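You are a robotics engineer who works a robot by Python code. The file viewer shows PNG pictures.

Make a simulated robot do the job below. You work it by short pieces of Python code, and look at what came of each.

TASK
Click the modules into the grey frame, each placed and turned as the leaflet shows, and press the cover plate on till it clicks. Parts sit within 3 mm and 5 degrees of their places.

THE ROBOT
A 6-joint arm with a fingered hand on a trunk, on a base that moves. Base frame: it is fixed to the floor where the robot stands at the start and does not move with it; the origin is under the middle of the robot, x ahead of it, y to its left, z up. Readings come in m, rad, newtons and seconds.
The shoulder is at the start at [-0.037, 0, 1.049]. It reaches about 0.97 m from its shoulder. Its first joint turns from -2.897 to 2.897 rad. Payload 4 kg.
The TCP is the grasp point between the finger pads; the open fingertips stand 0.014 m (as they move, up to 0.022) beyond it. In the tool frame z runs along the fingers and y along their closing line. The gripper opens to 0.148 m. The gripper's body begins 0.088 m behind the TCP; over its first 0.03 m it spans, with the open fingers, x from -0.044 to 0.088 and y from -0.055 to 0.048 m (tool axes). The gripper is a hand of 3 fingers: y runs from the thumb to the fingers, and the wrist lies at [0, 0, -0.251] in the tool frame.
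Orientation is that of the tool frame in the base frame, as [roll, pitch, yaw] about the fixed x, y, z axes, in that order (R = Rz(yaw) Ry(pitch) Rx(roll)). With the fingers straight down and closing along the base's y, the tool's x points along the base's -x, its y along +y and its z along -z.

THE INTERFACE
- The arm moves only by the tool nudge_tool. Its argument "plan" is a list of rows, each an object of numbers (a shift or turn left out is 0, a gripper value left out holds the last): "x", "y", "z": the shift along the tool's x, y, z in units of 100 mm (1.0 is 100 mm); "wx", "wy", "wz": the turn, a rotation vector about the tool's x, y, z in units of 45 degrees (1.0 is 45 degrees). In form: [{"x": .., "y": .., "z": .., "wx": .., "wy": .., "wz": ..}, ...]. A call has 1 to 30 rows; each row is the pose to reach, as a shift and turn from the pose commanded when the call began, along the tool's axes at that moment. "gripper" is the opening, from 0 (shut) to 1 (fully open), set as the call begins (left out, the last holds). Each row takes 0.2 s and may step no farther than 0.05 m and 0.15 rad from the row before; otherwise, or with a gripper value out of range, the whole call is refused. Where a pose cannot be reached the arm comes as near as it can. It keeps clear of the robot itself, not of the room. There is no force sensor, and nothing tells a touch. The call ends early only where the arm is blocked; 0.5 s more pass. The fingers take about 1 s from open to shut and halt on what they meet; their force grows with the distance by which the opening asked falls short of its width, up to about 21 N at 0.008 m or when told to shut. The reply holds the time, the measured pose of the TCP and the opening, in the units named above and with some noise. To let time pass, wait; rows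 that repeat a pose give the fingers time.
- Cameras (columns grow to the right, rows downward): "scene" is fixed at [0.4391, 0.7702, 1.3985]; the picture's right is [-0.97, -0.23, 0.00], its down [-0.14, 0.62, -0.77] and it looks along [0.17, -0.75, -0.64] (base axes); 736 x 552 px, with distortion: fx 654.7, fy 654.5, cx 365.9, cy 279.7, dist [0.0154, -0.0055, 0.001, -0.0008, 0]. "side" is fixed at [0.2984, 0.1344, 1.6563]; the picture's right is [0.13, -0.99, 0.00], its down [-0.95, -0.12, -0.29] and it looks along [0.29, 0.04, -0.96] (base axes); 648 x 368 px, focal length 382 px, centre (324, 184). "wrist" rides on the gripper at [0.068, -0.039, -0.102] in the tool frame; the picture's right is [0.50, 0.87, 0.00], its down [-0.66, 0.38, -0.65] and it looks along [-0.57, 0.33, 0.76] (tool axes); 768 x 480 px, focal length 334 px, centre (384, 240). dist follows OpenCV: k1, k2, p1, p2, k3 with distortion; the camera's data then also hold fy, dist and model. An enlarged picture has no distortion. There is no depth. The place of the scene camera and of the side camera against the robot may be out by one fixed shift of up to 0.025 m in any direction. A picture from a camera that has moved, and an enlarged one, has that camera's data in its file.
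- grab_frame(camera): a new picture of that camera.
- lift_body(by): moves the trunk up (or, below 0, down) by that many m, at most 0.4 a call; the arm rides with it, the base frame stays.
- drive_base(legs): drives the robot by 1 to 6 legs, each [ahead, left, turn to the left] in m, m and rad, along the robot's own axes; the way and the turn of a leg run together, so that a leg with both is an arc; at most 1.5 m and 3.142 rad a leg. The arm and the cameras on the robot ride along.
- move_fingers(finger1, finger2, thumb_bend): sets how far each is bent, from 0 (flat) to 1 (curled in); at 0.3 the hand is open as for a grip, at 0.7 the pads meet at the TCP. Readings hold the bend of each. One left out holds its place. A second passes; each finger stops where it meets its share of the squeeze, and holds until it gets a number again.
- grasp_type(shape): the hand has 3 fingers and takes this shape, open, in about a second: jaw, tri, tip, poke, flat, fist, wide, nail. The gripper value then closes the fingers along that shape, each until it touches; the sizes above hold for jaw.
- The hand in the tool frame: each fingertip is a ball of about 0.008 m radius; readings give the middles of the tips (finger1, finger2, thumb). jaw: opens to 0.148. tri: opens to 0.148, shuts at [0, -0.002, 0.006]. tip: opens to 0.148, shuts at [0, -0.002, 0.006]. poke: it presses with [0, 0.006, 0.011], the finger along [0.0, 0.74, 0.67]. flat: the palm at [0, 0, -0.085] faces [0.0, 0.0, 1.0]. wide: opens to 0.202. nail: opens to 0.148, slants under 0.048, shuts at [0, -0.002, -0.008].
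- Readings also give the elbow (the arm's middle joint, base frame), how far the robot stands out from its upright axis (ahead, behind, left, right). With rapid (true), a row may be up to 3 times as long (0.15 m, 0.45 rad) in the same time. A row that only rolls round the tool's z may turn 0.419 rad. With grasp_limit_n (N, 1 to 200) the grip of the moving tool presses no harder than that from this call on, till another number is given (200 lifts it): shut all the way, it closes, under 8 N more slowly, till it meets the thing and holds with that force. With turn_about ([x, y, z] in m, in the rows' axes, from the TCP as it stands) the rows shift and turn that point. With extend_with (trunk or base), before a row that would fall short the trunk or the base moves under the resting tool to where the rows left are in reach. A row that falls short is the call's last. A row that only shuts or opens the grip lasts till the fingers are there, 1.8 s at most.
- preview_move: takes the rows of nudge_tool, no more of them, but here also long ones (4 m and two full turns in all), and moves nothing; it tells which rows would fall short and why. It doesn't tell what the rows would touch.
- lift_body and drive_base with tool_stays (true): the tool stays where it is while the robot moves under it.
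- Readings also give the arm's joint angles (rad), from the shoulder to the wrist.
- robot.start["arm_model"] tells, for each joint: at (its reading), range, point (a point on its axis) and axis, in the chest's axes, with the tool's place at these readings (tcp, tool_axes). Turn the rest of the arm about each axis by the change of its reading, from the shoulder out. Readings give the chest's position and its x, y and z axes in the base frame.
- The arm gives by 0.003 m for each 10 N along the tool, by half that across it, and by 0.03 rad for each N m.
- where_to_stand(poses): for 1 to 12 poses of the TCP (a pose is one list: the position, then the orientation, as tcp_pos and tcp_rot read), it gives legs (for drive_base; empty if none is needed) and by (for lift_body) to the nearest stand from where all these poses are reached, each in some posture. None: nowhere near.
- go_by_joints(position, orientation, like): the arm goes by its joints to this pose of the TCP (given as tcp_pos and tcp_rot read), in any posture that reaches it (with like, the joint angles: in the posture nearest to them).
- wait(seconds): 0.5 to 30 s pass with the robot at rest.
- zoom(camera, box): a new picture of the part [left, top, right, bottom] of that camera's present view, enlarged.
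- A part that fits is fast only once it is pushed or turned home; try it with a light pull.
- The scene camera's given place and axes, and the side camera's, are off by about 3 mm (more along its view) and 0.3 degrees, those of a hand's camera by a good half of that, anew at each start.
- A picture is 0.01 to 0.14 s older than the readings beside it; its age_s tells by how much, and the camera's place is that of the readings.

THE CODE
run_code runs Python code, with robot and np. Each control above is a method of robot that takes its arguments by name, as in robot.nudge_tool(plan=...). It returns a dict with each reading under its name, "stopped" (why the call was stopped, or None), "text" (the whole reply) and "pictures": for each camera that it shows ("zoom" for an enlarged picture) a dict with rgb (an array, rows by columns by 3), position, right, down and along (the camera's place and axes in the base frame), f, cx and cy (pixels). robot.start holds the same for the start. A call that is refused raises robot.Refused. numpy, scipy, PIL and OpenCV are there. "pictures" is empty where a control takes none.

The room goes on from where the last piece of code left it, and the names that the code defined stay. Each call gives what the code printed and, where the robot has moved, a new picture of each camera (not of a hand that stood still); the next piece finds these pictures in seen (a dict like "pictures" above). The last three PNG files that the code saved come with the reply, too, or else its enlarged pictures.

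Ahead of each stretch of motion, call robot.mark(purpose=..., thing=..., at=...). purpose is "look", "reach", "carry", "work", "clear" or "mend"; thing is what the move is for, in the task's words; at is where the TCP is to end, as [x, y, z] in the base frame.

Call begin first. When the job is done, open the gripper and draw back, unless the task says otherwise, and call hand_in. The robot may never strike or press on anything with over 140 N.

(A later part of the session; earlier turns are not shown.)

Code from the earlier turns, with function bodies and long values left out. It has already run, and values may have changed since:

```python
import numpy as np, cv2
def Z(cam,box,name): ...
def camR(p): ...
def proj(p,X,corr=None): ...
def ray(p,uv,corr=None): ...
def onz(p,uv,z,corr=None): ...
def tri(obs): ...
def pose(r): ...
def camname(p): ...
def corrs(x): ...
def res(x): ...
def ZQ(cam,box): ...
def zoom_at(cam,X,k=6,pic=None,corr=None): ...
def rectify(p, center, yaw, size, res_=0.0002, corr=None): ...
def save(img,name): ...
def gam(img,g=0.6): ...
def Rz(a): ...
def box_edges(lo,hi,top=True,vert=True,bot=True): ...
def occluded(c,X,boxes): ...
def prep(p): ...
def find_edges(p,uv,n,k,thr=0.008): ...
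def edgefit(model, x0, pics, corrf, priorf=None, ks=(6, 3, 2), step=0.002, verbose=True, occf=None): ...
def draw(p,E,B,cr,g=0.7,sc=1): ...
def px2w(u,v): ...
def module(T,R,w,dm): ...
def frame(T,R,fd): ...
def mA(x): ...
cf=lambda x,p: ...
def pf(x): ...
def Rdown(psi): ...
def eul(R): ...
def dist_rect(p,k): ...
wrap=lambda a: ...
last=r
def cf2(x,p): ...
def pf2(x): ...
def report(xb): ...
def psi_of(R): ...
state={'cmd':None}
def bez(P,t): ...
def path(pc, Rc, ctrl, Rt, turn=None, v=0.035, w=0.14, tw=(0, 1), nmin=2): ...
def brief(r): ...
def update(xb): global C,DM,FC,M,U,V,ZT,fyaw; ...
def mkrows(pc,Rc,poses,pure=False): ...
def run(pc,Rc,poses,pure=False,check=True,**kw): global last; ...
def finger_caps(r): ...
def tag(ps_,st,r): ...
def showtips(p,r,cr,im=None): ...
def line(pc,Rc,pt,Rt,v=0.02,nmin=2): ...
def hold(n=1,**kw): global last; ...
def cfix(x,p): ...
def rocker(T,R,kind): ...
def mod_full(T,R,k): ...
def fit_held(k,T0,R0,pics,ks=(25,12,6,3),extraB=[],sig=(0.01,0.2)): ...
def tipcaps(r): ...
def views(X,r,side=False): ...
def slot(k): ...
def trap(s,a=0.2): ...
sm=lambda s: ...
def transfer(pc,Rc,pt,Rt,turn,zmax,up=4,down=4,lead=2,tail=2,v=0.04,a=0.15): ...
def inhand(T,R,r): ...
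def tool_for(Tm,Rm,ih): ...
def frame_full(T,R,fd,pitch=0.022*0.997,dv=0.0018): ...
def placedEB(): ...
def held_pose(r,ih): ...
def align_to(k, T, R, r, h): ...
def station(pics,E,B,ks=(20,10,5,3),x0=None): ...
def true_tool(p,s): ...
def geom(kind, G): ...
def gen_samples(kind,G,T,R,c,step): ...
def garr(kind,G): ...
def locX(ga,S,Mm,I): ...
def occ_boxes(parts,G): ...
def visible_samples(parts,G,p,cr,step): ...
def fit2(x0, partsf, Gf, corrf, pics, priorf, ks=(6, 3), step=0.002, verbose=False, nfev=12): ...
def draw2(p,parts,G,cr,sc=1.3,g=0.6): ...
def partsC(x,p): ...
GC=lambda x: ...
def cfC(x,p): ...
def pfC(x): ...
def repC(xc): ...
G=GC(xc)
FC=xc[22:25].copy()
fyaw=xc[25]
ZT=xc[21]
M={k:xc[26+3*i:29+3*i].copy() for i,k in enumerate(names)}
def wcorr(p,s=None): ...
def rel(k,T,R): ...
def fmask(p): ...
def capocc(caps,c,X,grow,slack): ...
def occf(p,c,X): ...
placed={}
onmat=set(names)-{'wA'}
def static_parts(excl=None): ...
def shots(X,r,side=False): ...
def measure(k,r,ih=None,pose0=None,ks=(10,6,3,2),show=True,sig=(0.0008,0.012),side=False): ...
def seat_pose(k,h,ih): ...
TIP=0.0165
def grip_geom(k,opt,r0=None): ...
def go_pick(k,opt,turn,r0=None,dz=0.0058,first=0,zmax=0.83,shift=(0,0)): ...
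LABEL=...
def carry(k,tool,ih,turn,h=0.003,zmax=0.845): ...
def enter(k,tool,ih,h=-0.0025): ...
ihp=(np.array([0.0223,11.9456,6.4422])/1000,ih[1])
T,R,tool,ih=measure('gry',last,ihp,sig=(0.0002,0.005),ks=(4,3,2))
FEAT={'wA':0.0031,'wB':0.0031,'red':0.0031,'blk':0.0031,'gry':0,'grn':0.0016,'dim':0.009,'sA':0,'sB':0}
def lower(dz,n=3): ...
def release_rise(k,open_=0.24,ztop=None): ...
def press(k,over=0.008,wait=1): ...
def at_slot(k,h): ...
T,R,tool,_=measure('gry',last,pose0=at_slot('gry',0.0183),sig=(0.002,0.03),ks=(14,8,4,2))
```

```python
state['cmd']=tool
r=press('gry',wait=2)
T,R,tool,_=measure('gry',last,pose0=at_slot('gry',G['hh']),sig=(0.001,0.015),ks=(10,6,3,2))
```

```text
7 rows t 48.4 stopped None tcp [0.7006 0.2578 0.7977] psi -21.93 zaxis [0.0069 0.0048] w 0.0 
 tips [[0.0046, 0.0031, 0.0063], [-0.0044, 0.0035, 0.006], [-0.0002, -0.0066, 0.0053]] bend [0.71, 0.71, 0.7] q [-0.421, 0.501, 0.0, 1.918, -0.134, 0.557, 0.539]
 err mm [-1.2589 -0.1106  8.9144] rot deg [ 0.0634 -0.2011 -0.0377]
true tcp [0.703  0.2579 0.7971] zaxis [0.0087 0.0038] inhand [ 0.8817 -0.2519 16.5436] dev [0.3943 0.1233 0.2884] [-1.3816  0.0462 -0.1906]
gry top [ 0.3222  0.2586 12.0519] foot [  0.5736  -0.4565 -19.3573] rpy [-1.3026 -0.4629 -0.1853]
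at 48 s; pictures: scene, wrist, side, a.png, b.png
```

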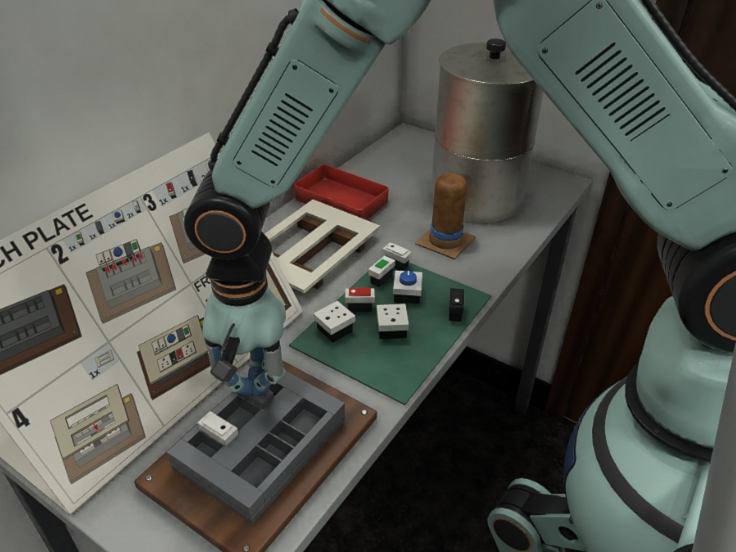

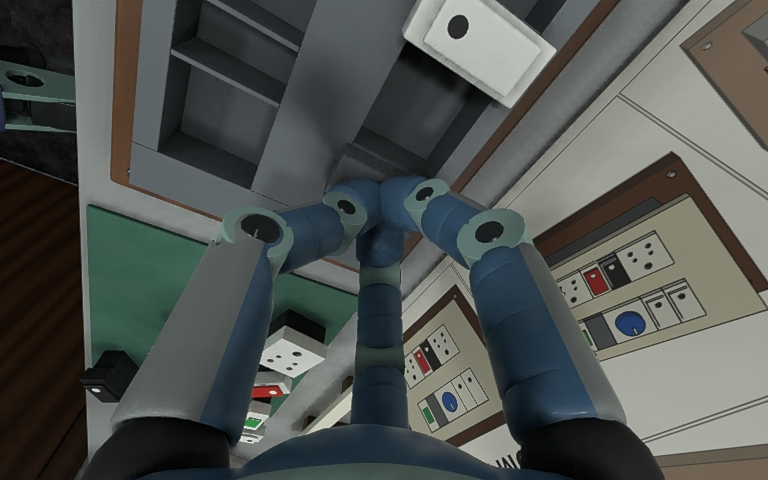

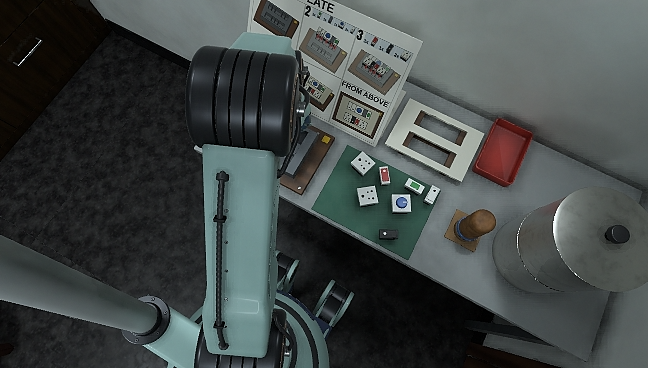

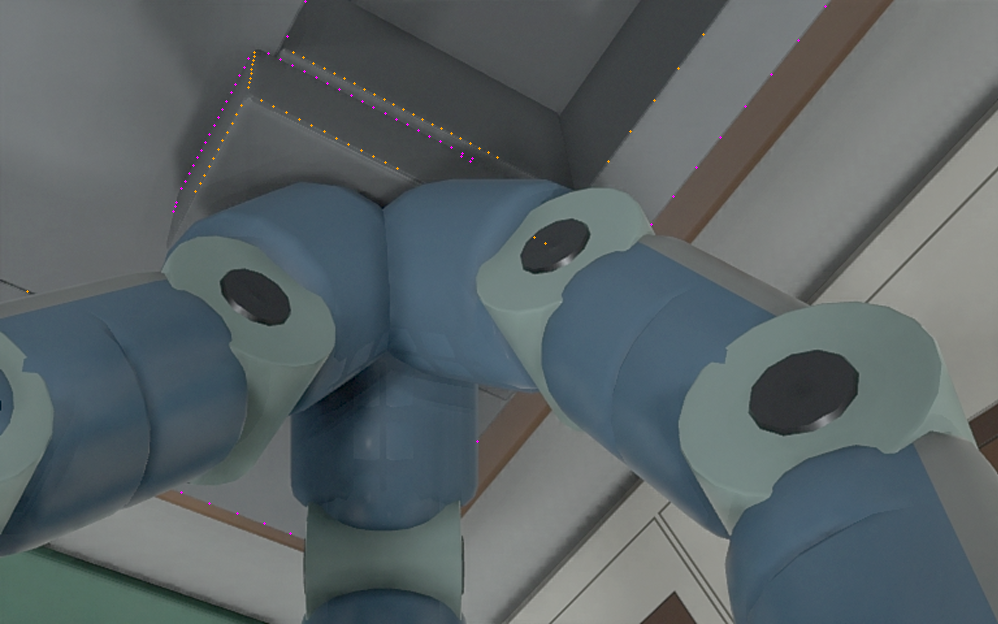

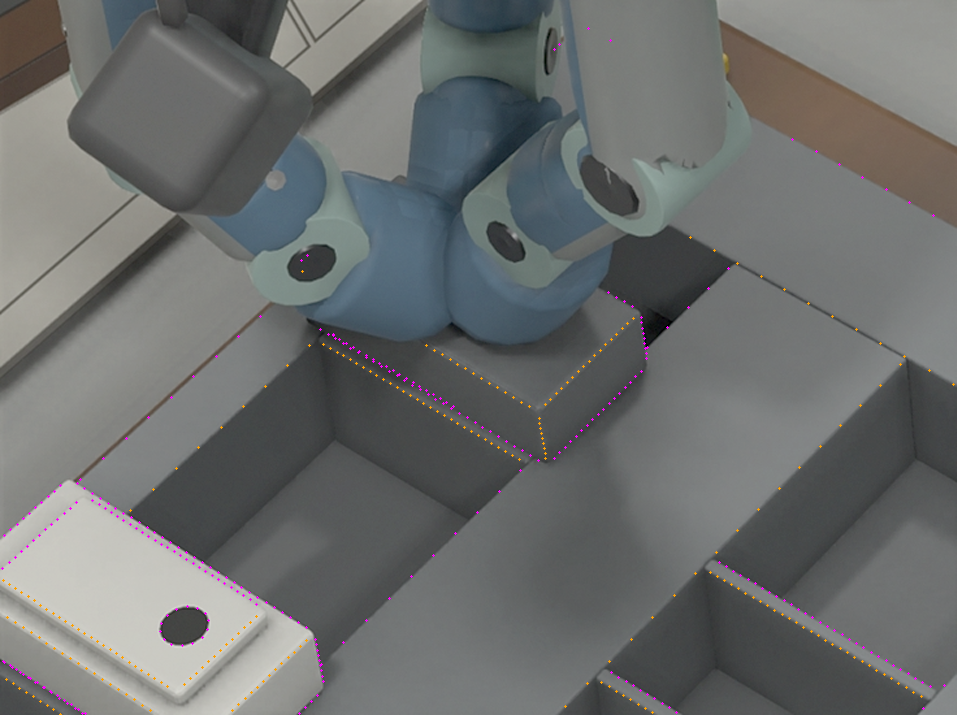

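```python
placed['gry']=at_slot('gry',G['hh'])
def unload():
    pc,Rc=state['cmd']; robot.mark(purpose='clear',thing='pressed module',at=[float(v) for v in pc+[0,0,0.014]])
    return run(pc,Rc,[(pc+[0,0,0.014],Rc)])
def go_hover(k,opt,turn,r0=None,dz=0.028,zmax=0.83):
    psi,tcp,op,cl=grip_geom(k,opt,r0); print(cl,op)
    pc,Rc=state['cmd']; pt=np.r_[tcp,ZT+dz]
    robot.mark(purpose='reach',thing=LABEL[k],at=[float(v) for v in np.r_[tcp,ZT+0.004]])
    ps=transfer(pc,Rc,pt,Rdown(psi),turn,zmax,up=3,down=5,lead=1,tail=1)
    return run(pc,Rc,ps,gripper=float(op))
for o in range(4): print(o,grip_geom('dim',o))
r=unload()
r=go_hover('dim',1,0.5)
T,R,tool,ih=measure('dim',last,pose0=(np.r_[M['dim'][:2],ZT],Rz(M['dim'][2])))
```

```text
0 (np.float64(-1.4469296752124443), array([ 0.5581, -0.0233]), 0.38513513513513514, {'sA': -2.4, 'grn': -4.3})
1 (np.float64(0.12386665158245225), array([ 0.5528, -0.03  ]), 0.38513513513513514, {'grn': 3.0})
2 (np.float64(1.6946629783773488), array([ 0.5595, -0.0352]), 0.38513513513513514, {'red': 6.5, 'wB': 0.9})
3 (np.float64(3.2654593051722456), array([ 0.5648, -0.0285]), 0.38513513513513514, {'grn': 0.5})
1 rows t 49.0 stopped None tcp [0.7006 0.2591 0.8027] psi -21.88 zaxis [0.0026 0.0022] w 0.0 
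 tips [[0.0046, 0.0031, 0.0063], [-0.0044, 0.0035, 0.006], [-0.0002, -0.0066, 0.0053]] bend [0.7, 0.71, 0.7] q [-0.422, 0.487, 0.0, 1.92, -0.133, 0.572, 0.538]
 err mm [-1.2589  1.1894 -0.0856] rot deg [-0.0851  0.0439  0.0206]
{'grn': 3.0} 0.38513513513513514
14 rows t 52.1 stopped None tcp [ 0.5533 -0.03    0.7834] psi 7.17 zaxis [-0.0032 -0.0034] w 0.057 
 tips [[0.0318, 0.0174, 0.0053], [-0.0316, 0.0181, 0.0062], [0.0002, -0.0361, 0.0055]] bend [0.55, 0.55, 0.55] q [0.312, 0.44, 0.0, 2.108, 0.127, 0.424, -0.92]
 err mm [0.4558 0.0273 0.9347] rot deg [-0.1961  0.1829  0.0763]
true tcp [ 0.5548 -0.0293  0.7835] zaxis [-0.0031 -0.0005] inhand [-0.4365  4.0706 28.8801] dev [0.0148 0.0256 0.1102] [-0.0047  0.2014 -0.0088]
dim top [ -29.0493 -353.7047  -13.9465] foot [ -29.1511 -353.7473  -45.3648] rpy [ -0.2004   0.0202 -61.5281]
at 52 s; pictures: scene, wrist, side, a.png, b.png
```

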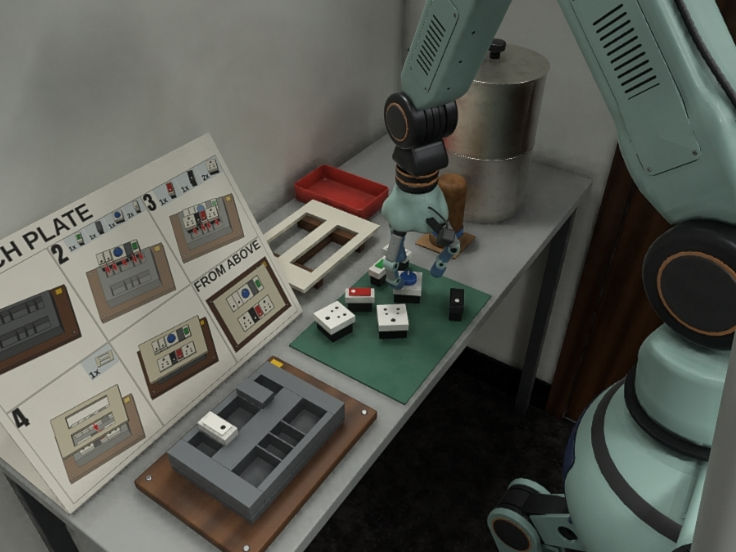

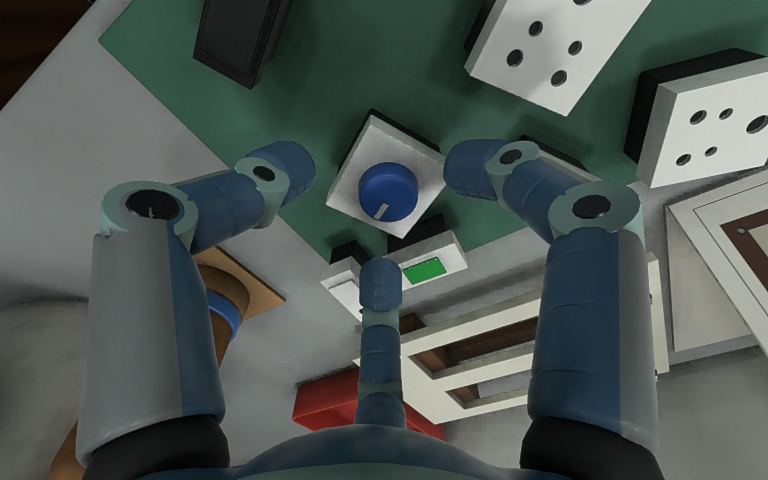

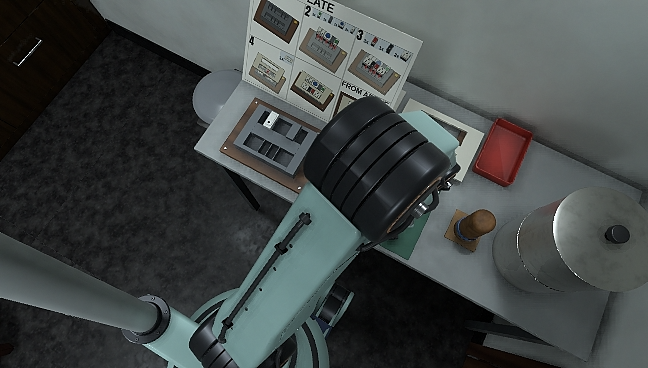

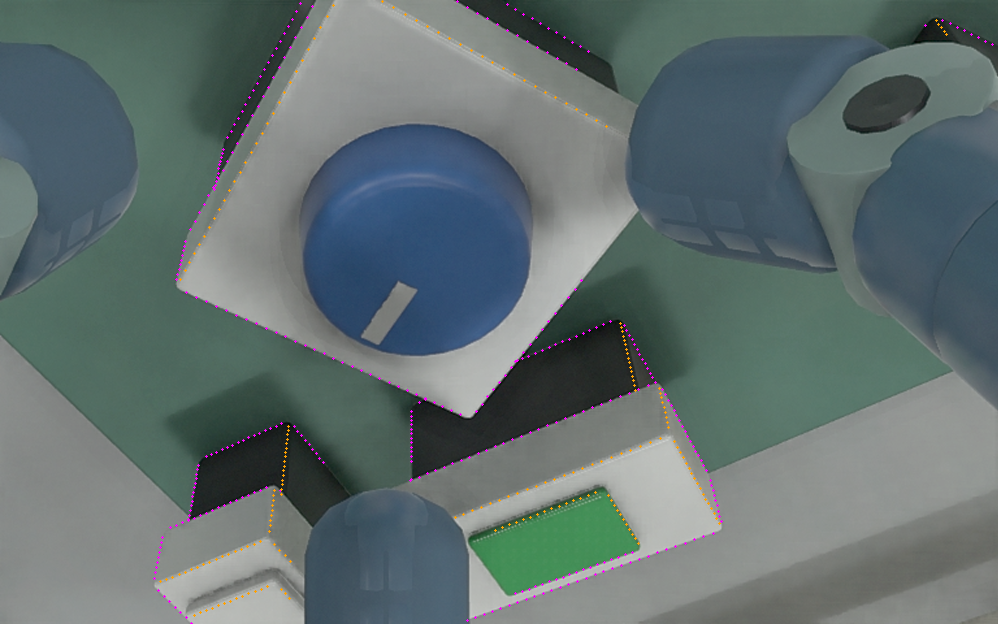

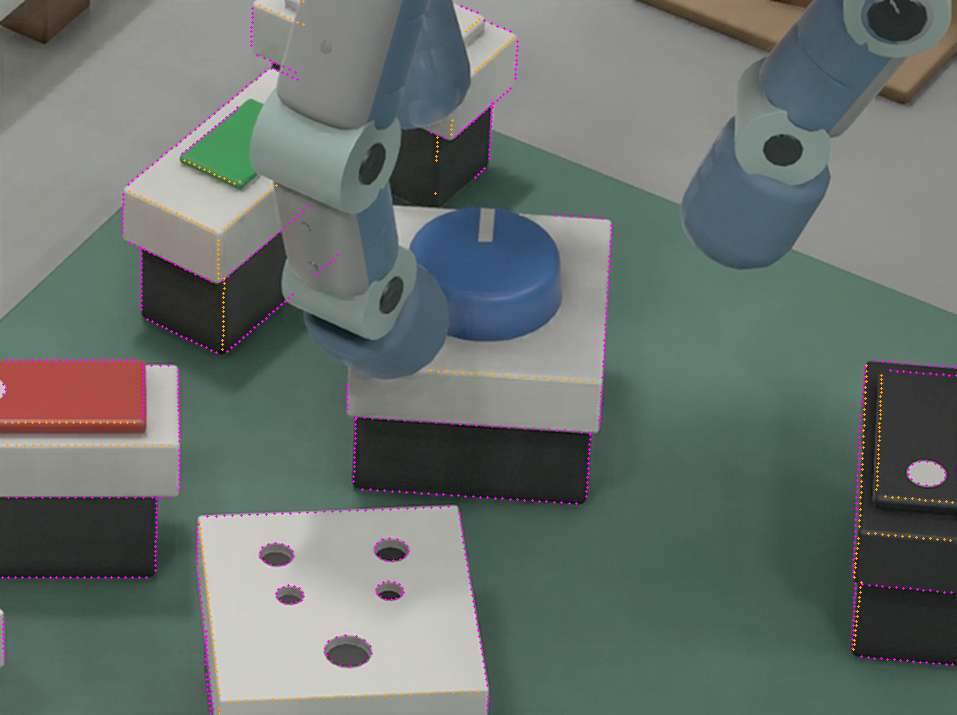

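```python
def grab(k,opt,tool,T,R,dz=0.004,lim=8):
    M[k]=np.r_[T[:2],M[k][2]+wrap(np.arctan2(R[1,0],R[0,0])-M[k][2])]
    psi,tcp,op,cl=grip_geom(k,opt); pt=np.r_[tcp,ZT+dz]; Rt=Rdown(psi); pc=tool[0]
    ps=[(np.r_[pc[:2]+a*(pt[:2]-pc[:2]),pc[2]+b*(pt[2]-pc[2])],Rt) for a,b in ((0.8,0.2),(1,0.55),(1,0.85),(1,1))]
    r=run(*tool,ps)
    if r['stopped'] or abs(r['tcp_pos'][2]-pt[2])>0.003: raise RuntimeError('not down')
    r=hold(gripper=0.0,grasp_limit_n=lim)
    return measure(k,last,pose0=(T+0.001*Rt[:,1]+[0,0,0.001],R),sig=(0.004,0.04),ks=(24,14,8,4,2))
T,R,tool,ih=grab('dim',1,tool,T,R)
```

```text
4 rows t 53.2 stopped None tcp [ 0.5519 -0.0304  0.758 ] psi 7.06 zaxis [-0.0031 -0.0044] w 0.057 
 tips [[0.0318, 0.0174, 0.0053], [-0.0316, 0.0181, 0.0062], [0.0002, -0.0361, 0.0055]] bend [0.55, 0.55, 0.55] q [0.311, 0.501, 0.0, 2.103, 0.143, 0.368, -0.934]
 err mm [-0.9588 -0.3992 -0.4653] rot deg [-0.2528  0.1761 -0.0295]
t 54.7 stopped None tcp [ 0.552  -0.0303  0.758 ] psi 7.17 zaxis [-0.0031 -0.0044] w 0.0394 
 tips [[0.0286, 0.0161, 0.0053], [-0.0283, 0.0144, 0.0047], [0.0002, -0.0195, 0.0044]] bend [0.57, 0.57, 0.63] q [0.311, 0.501, 0.0, 2.103, 0.143, 0.368, -0.935]
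true tcp [ 0.5539 -0.0302  0.7587] zaxis [-0.0032 -0.0025] inhand [0.3567 6.9987 3.714 ] dev [ 0.9925  0.1661 -0.6528] [-0.1328  0.8457 -0.5106]
dim top [ -27.3066 -352.7114  -13.5993] foot [ -27.8151 -352.9883  -45.0124] rpy [ -1.0559  -0.0111 -62.0388]
at 55 s; pictures: scene, wrist, side, a.png, b.png
```

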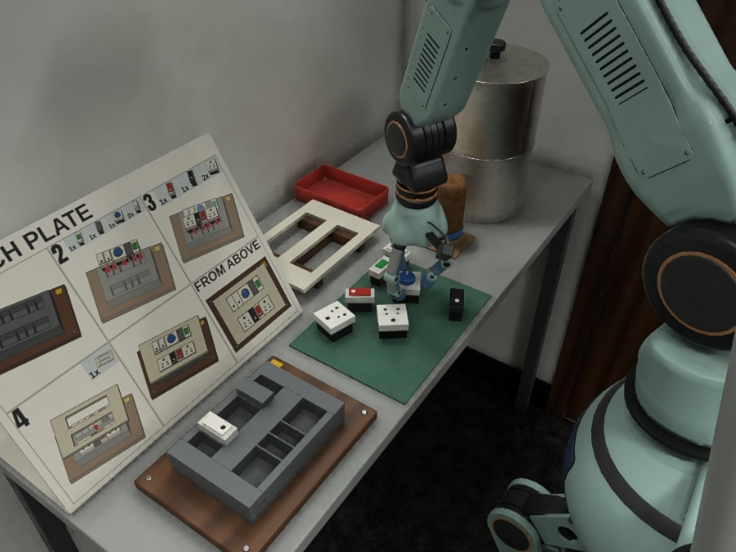

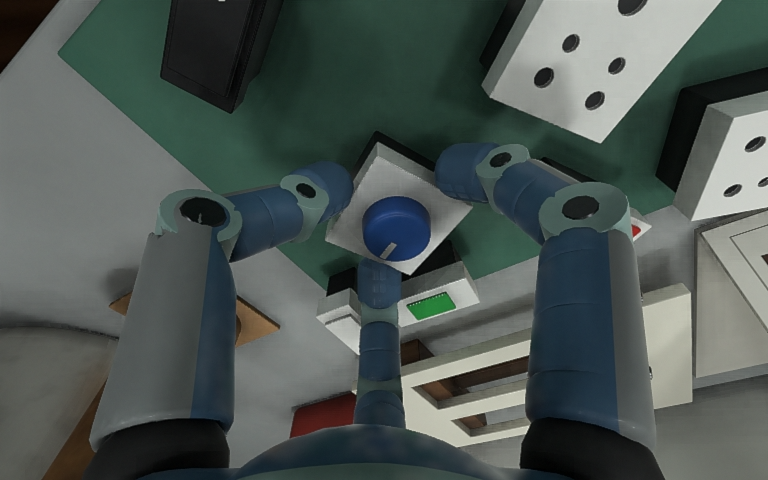

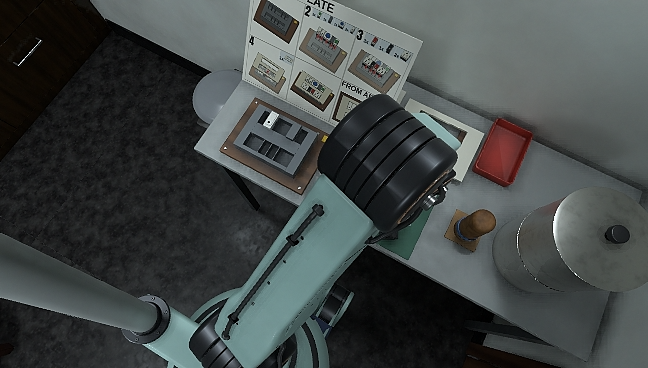

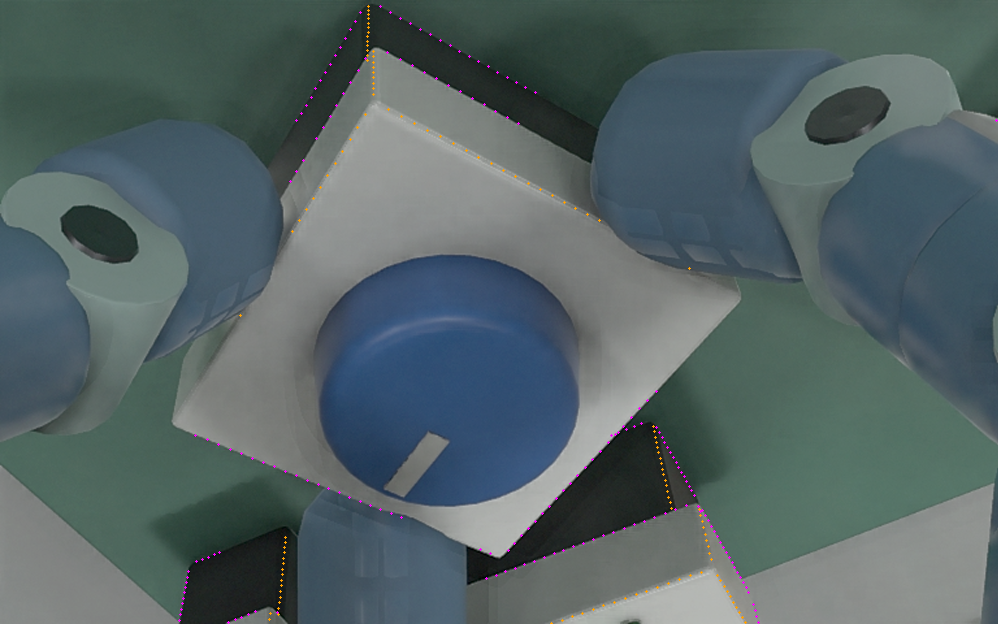

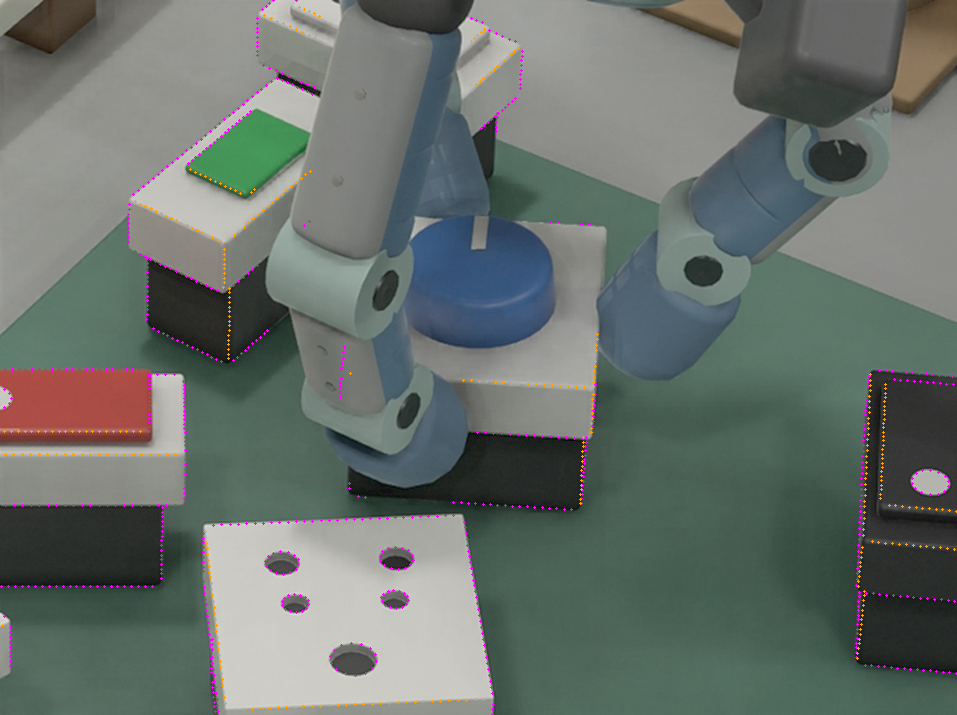

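```python
def carry(k,tool,ih,turn,h=0.003,zmax=0.85):
    onmat.discard(k)
    pt,Rt=seat_pose(k,h,ih)
    robot.mark(purpose='carry',thing=LABEL[k],at=[float(v) for v in pt-[0,0,h+0.007]])
    ps=transfer(*tool,pt,Rt,turn,zmax,up=6,down=8,lead=3,tail=5)
    return run(*tool,ps)
r=carry('dim',tool,ih,1.07)
T,R,tool,ih=measure('dim',last,ih,sig=(0.001,0.015),ks=(14,8,4,2))
```

```text
21 rows t 59.2 stopped None tcp [0.7095 0.2839 0.8076] psi 69.46 zaxis [0.0073 0.0139] w 0.0398 
 tips [[0.028, 0.0157, 0.0054], [-0.028, 0.0158, 0.0054], [0.0002, -0.0195, 0.0044]] bend [0.57, 0.57, 0.62] q [-0.469, 0.494, 0.0, 1.89, -0.124, 0.592, -1.018]
 err mm [-3.1343  1.1095  1.0498] rot deg [ 0.0367 -0.0094  0.3793]
true tcp [0.7106 0.2834 0.8072] zaxis [-0.0008  0.0145] inhand [0.3051 7.375  3.2887] dev [0.3779 0.2318 0.4337] [-0.3262  0.5152  0.4797]
dim top [-2.1199  0.2339 35.4509] foot [-2.4536 -0.087   4.0359] rpy [-0.5783  0.615   0.6418]
at 59 s; pictures: scene, wrist, side, a.png, b.png
```

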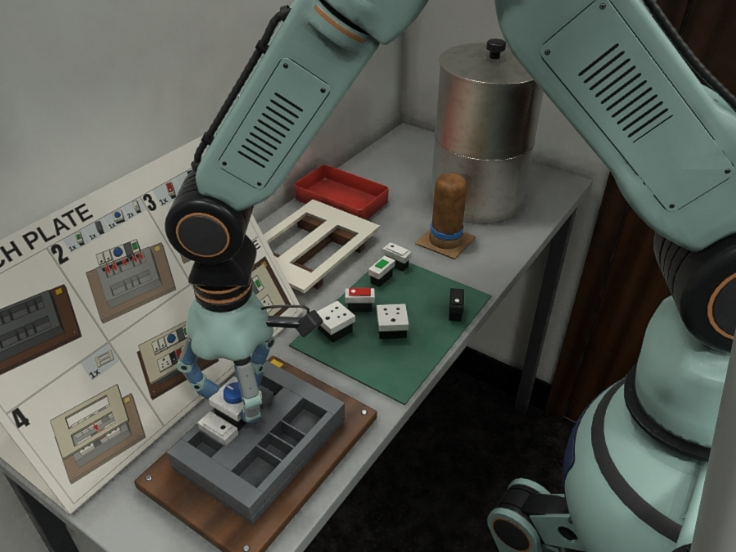

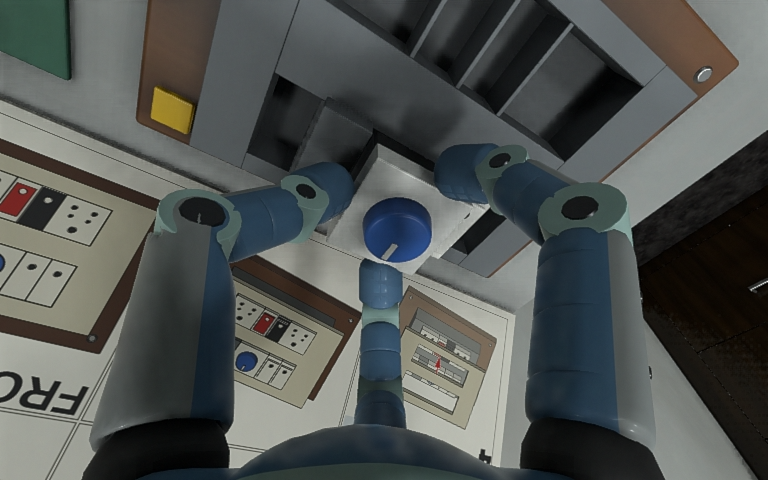

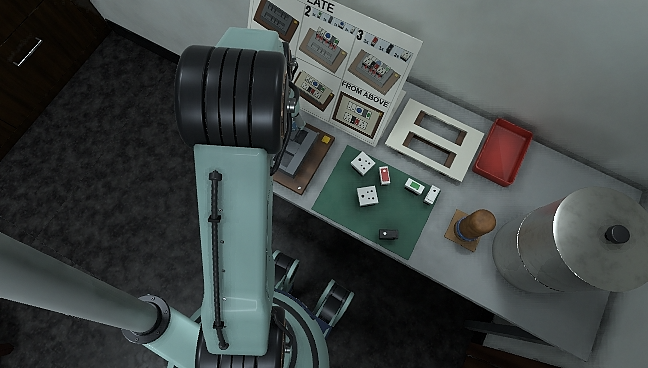

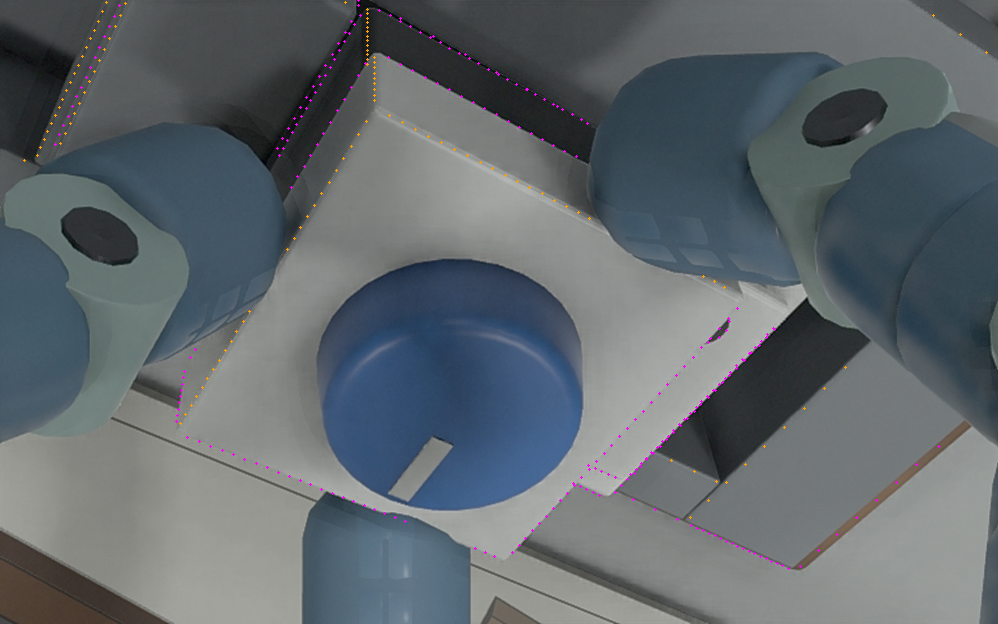

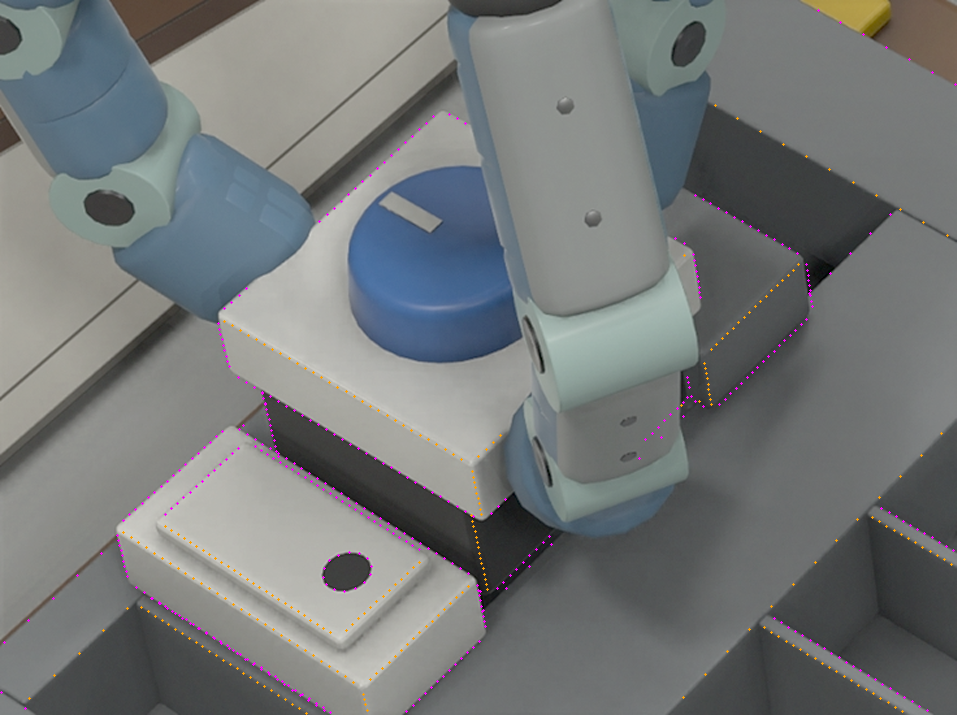

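```python
r=enter('dim',tool,ih,h=-0.003)
T,R,tool,ih2=measure('dim',last,ih,sig=(0.0004,0.008),ks=(8,4,2))
```

```text
4 rows t 60.3 stopped None tcp [0.7101 0.2828 0.7988] psi 68.68 zaxis [0.0248 0.0167] w 0.0398 
 tips [[0.028, 0.0157, 0.0054], [-0.028, 0.0158, 0.0054], [0.0002, -0.0195, 0.0044]] bend [0.57, 0.57, 0.62] q [-0.464, 0.504, 0.0, 1.904, -0.126, 0.55, -1.011]
 err mm [-2.2834  0.3404 -1.257 ] rot deg [-0.1903 -0.6706  0.0154]
true tcp [0.7113 0.2822 0.7991] zaxis [0.0203 0.0138] inhand [-0.0072  7.5229  3.3965] dev [ 0.3601 -0.017  -0.1282] [ 0.2652  0.2498 -0.4324]
dim top [-0.5662 -0.4994 27.3699] foot [-0.4742 -0.4373 -4.0483] rpy [ 0.1141 -0.1672 -0.2965]
at 60 s; pictures: scene, wrist, side, a.png, b.png
```

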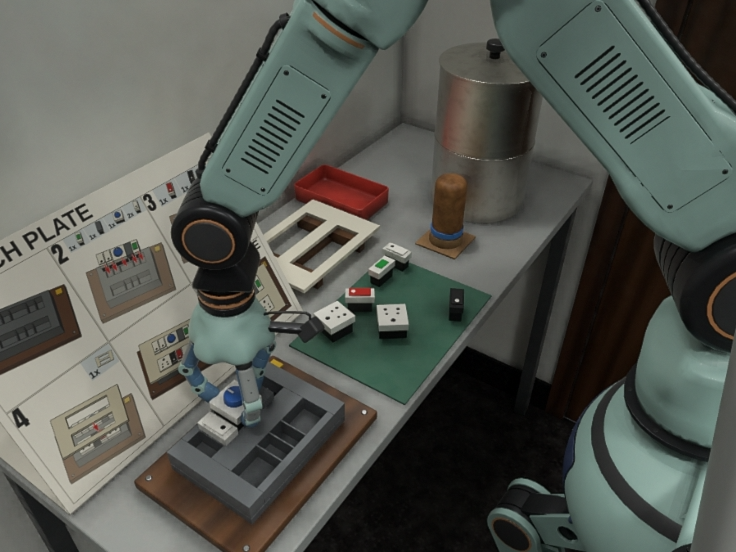

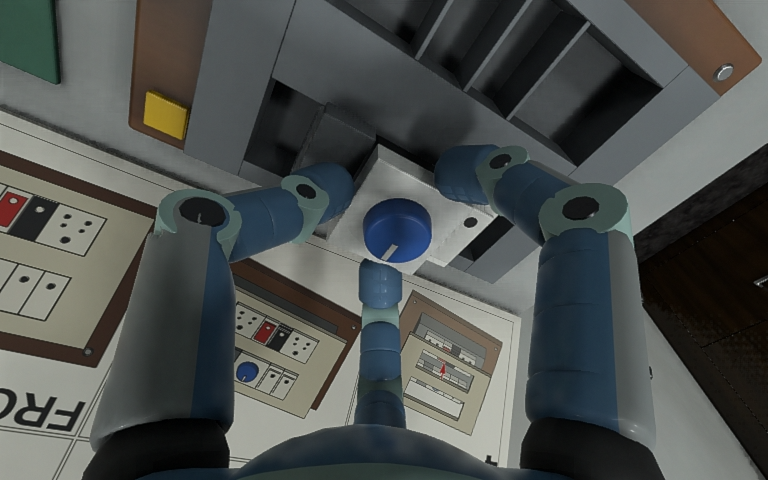

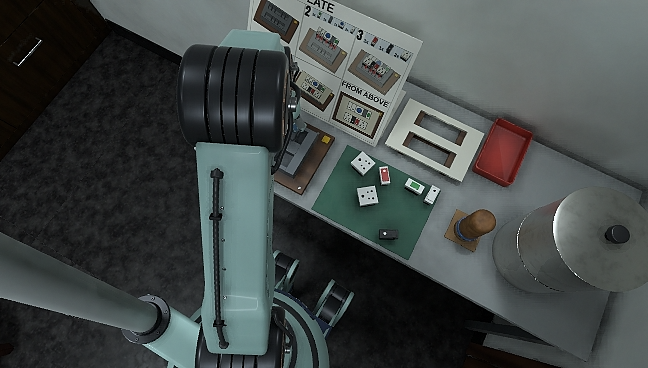

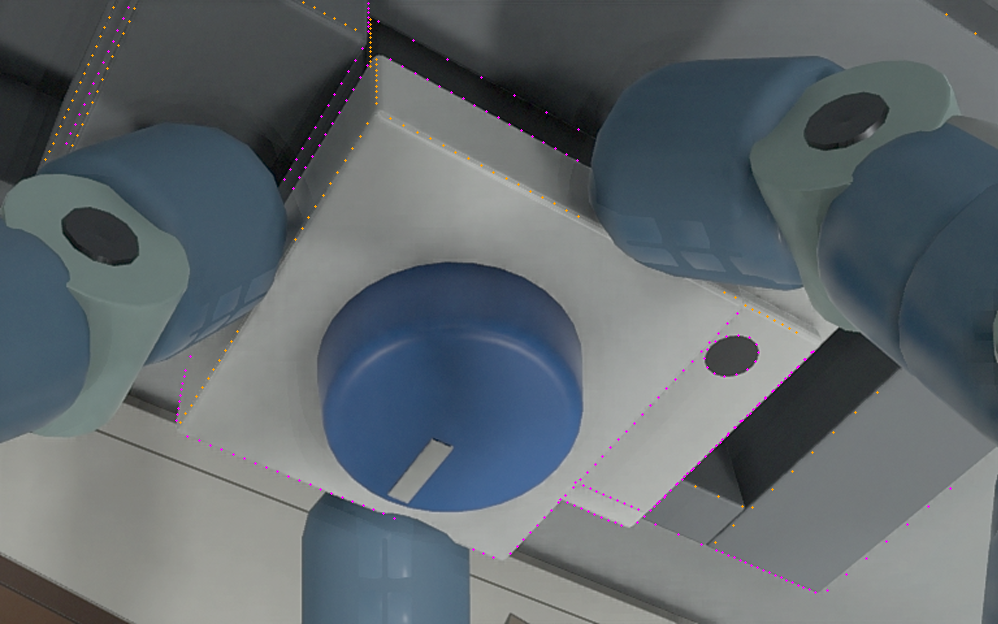

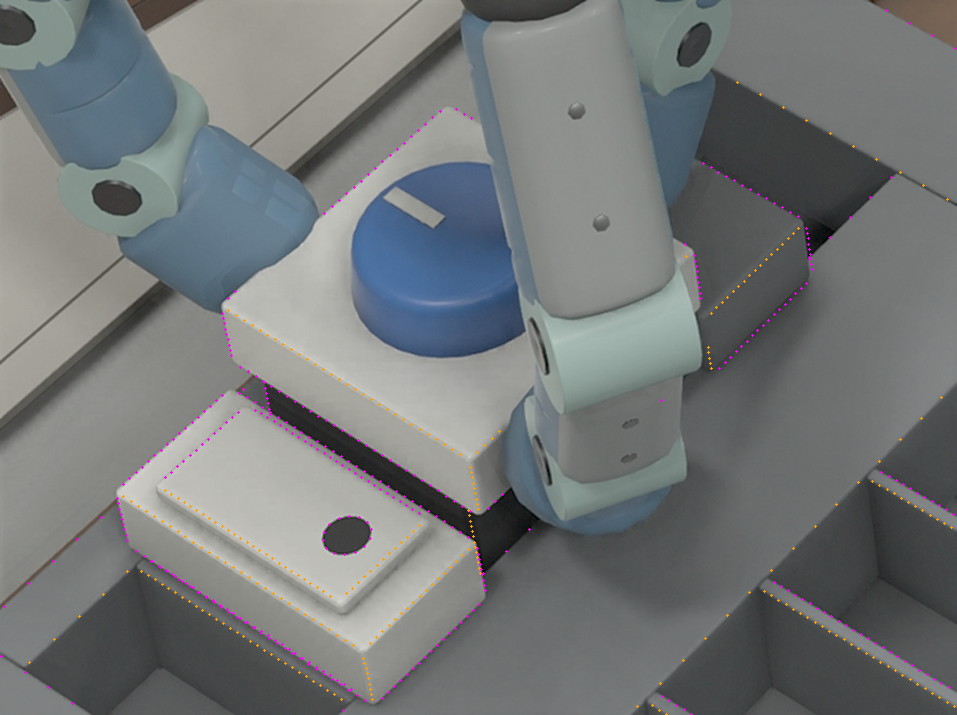

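```python
ih=ih2
pt,Rt=seat_pose('dim',-0.0058,ih)
r=run(*tool,[(pt,tool[1])])
r=release_rise('dim',open_=0.38,ztop=FC[2]+0.0255+0.009)
T,R,tool,_=measure('dim',last,pose0=at_slot('dim',0.0235),sig=(0.003,0.03),ks=(24,14,8,4,2))
```

```text
1 rows t 60.8 stopped None tcp [0.7112 0.283  0.7976] psi 68.79 zaxis [0.0247 0.0168] w 0.0398 
 tips [[0.028, 0.0157, 0.0054], [-0.028, 0.0158, 0.0054], [0.0002, -0.0195, 0.0044]] bend [0.57, 0.57, 0.62] q [-0.464, 0.508, 0.0, 1.901, -0.126, 0.55, -1.012]
 err mm [-0.8646  0.5593  0.2011] rot deg [ 0.1688 -0.2561  0.1078]
5 rows t 62.9 stopped None tcp [0.7158 0.2891 0.8244] psi 68.88 zaxis [0.0054 0.0028] w 0.0571 
 tips [[0.0313, 0.0172, 0.0056], [-0.0311, 0.0179, 0.0061], [-0.0008, -0.0372, 0.0062]] bend [0.55, 0.55, 0.55] q [-0.489, 0.471, 0.0, 1.861, -0.136, 0.648, -0.983]
 err mm [ 0.9727 -0.4034 -0.1221] rot deg [ 0.1623 -0.3089  0.2029]
true tcp [0.7158 0.2892 0.8258] zaxis [-0.0044  0.0046] inhand [-1.3941 -0.6211 39.1237] dev [ 1.84   -1.2277 -5.3569] [ 8.5537 15.404   1.3193]
dim top [ 2.1609 -0.4723 18.1431] foot [ -7.2783   0.6857 -11.8014] rpy [ 2.6325 17.4276  1.7334]
at 63 s; pictures: scene, wrist, side, a.png, b.png
```

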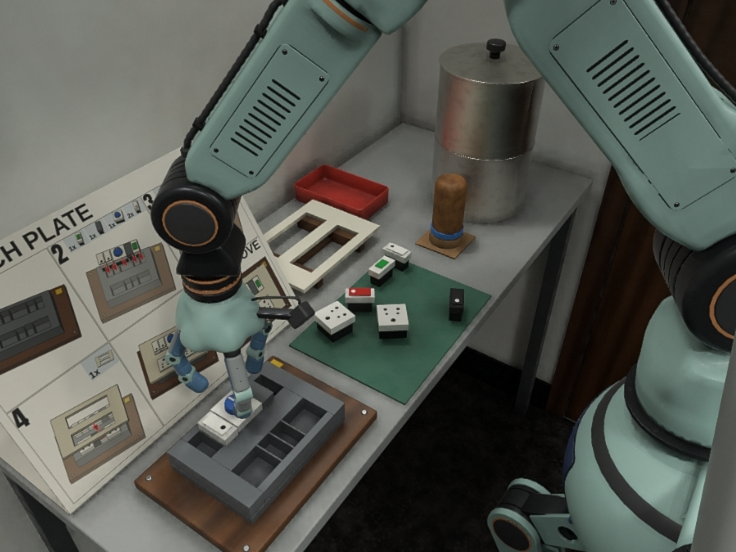

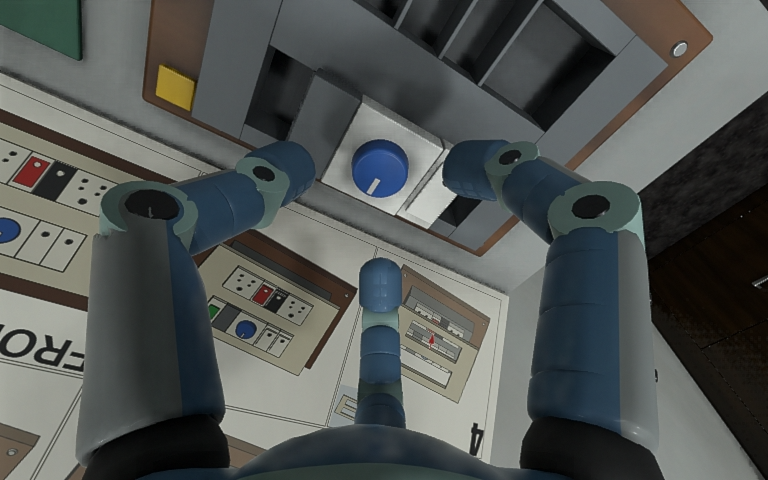

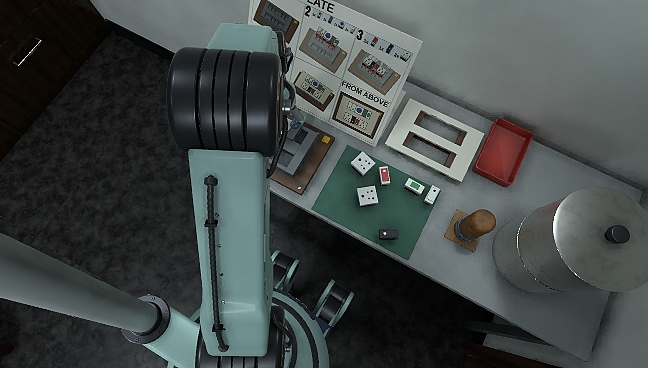

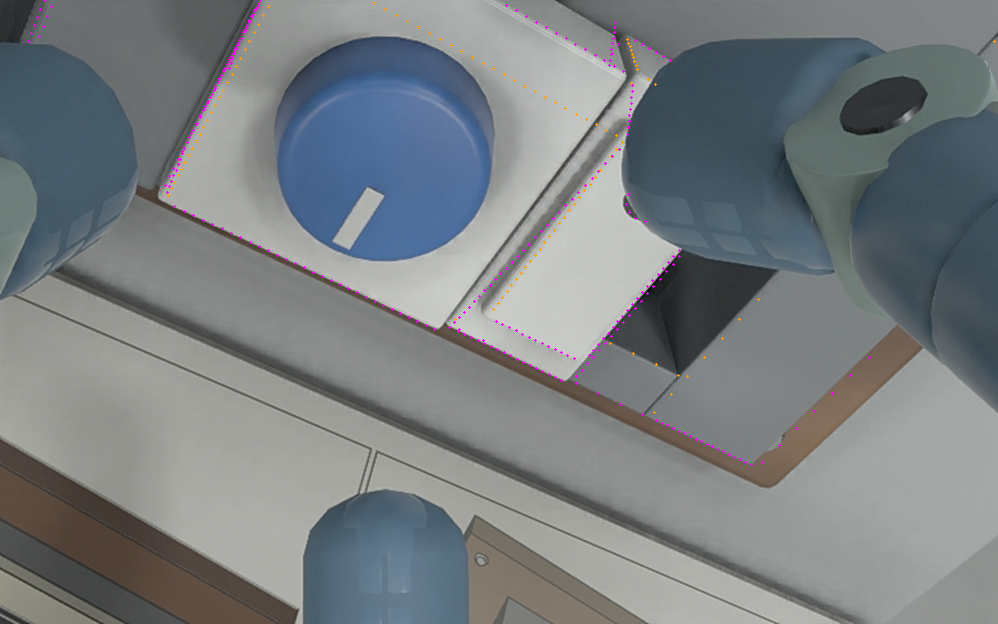

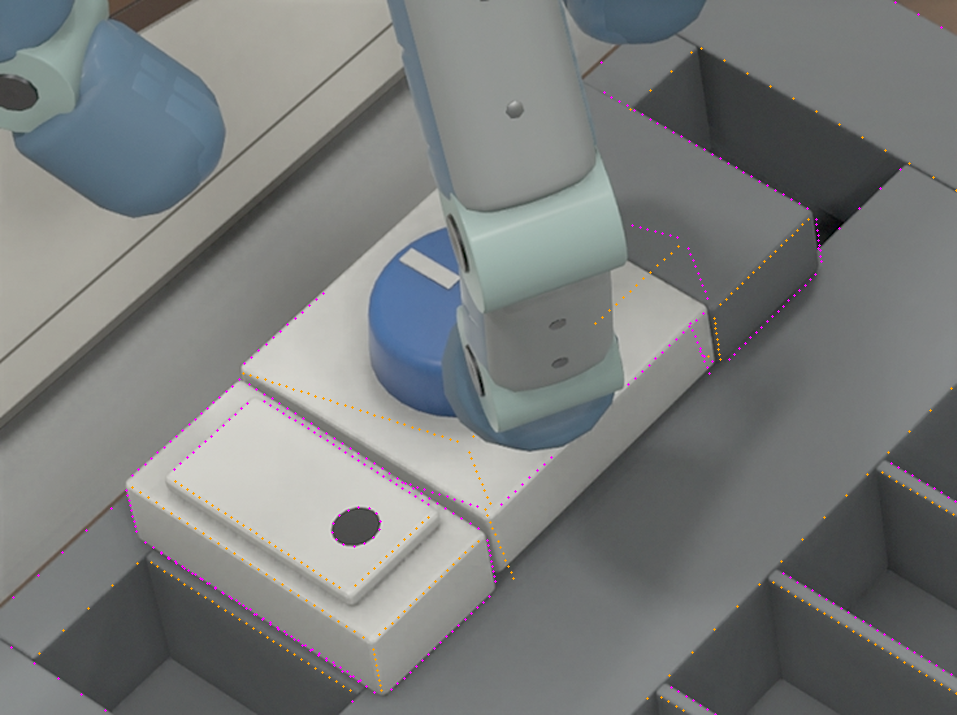

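```python
T,R,tool,_=measure('dim',last,pose0=at_slot('dim',0.0125),sig=(0.002,0.02),ks=(14,8,4,2))
```

```text
true tcp [0.7161 0.2897 0.8256] zaxis [0.0006 0.0042] inhand [ 0.6232 -1.1093 44.0943] dev [ 0.32   -0.3793  0.4473] [0.0916 0.2872 0.0986]
dim top [ 0.4363 -0.2365 12.9473] foot [  0.2713  -0.2473 -18.4707] rpy [-0.0192  0.3009  0.0985]
at 63 s; pictures: a.png, b.png
```

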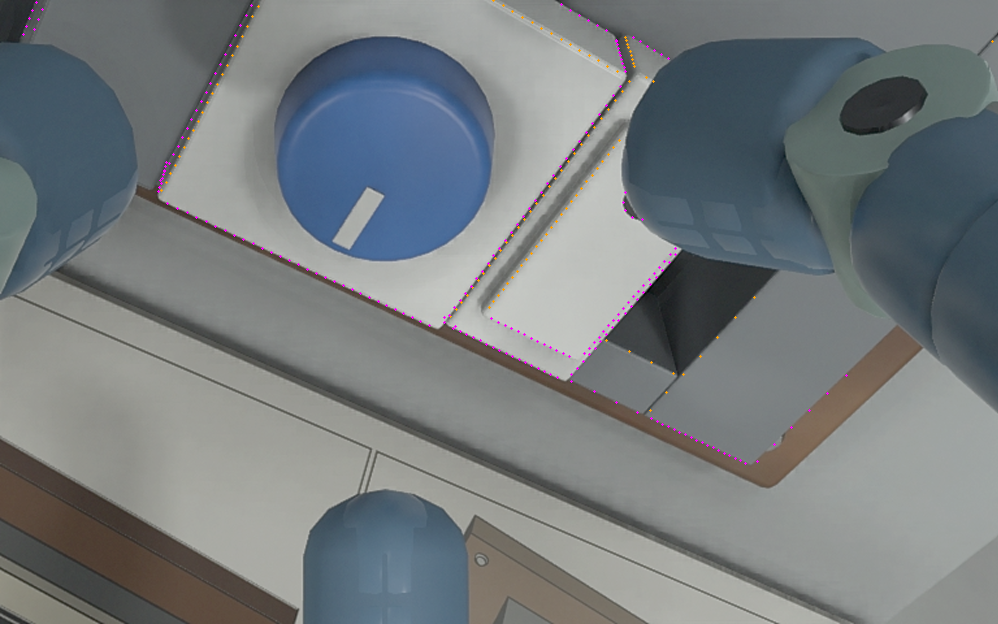

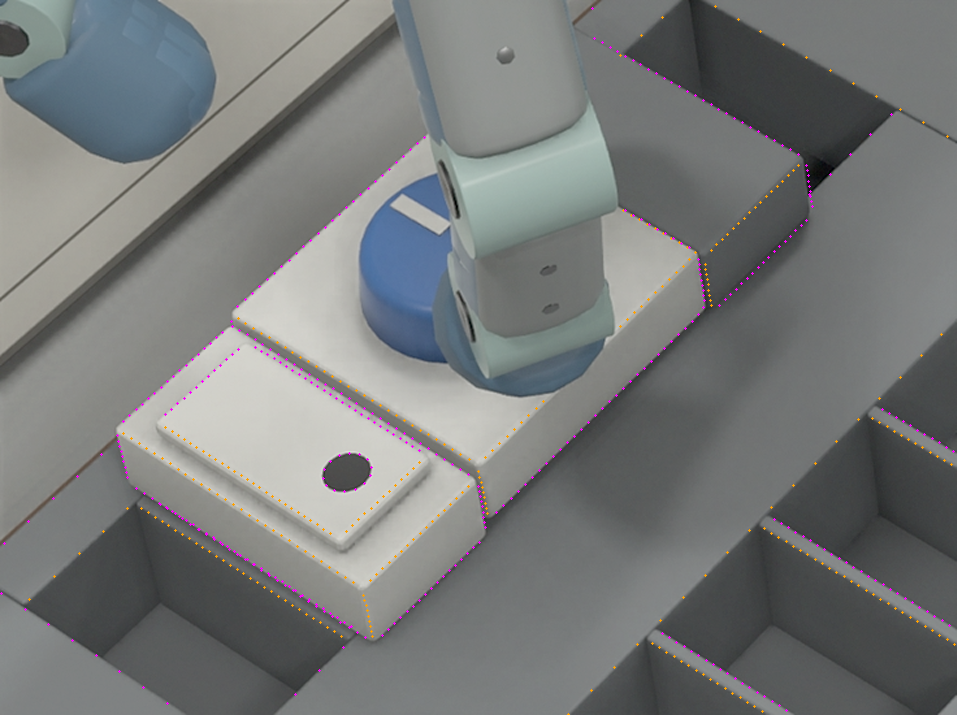

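```python
state['cmd']=tool
r=press('dim',wait=1)
T,R,tool,_=measure('dim',last,pose0=at_slot('dim',G['hh']),sig=(0.001,0.015),ks=(10,6,3,2))
```

```text
6 rows t 66.0 stopped None tcp [0.7143 0.2888 0.806 ] psi 68.83 zaxis [0.0093 0.0046] w 0.0 
 tips [[0.0056, 0.0014, 0.0056], [-0.0048, 0.0034, 0.0059], [-0.0001, -0.0069, 0.006]] bend [0.71, 0.71, 0.7] q [-0.483, 0.511, 0.0, 1.864, -0.141, 0.602, -0.979]
 err mm [-1.8052 -0.9461  8.2144] rot deg [ 0.0179 -0.4997  0.0254]
true tcp [0.7155 0.2891 0.806 ] zaxis [0.0063 0.0078] inhand [ 0.7701 -0.2772 25.6332] dev [ 0.038  -0.1391  0.1266] [0.3338 0.3724 0.071 ]
dim top [ 0.0861 -0.1157 11.8901] foot [ -0.1709  -0.0199 -19.5271] rpy [0.1753 0.4684 0.0717]
at 66 s; pictures: scene, wrist, side, a.png, b.png
```

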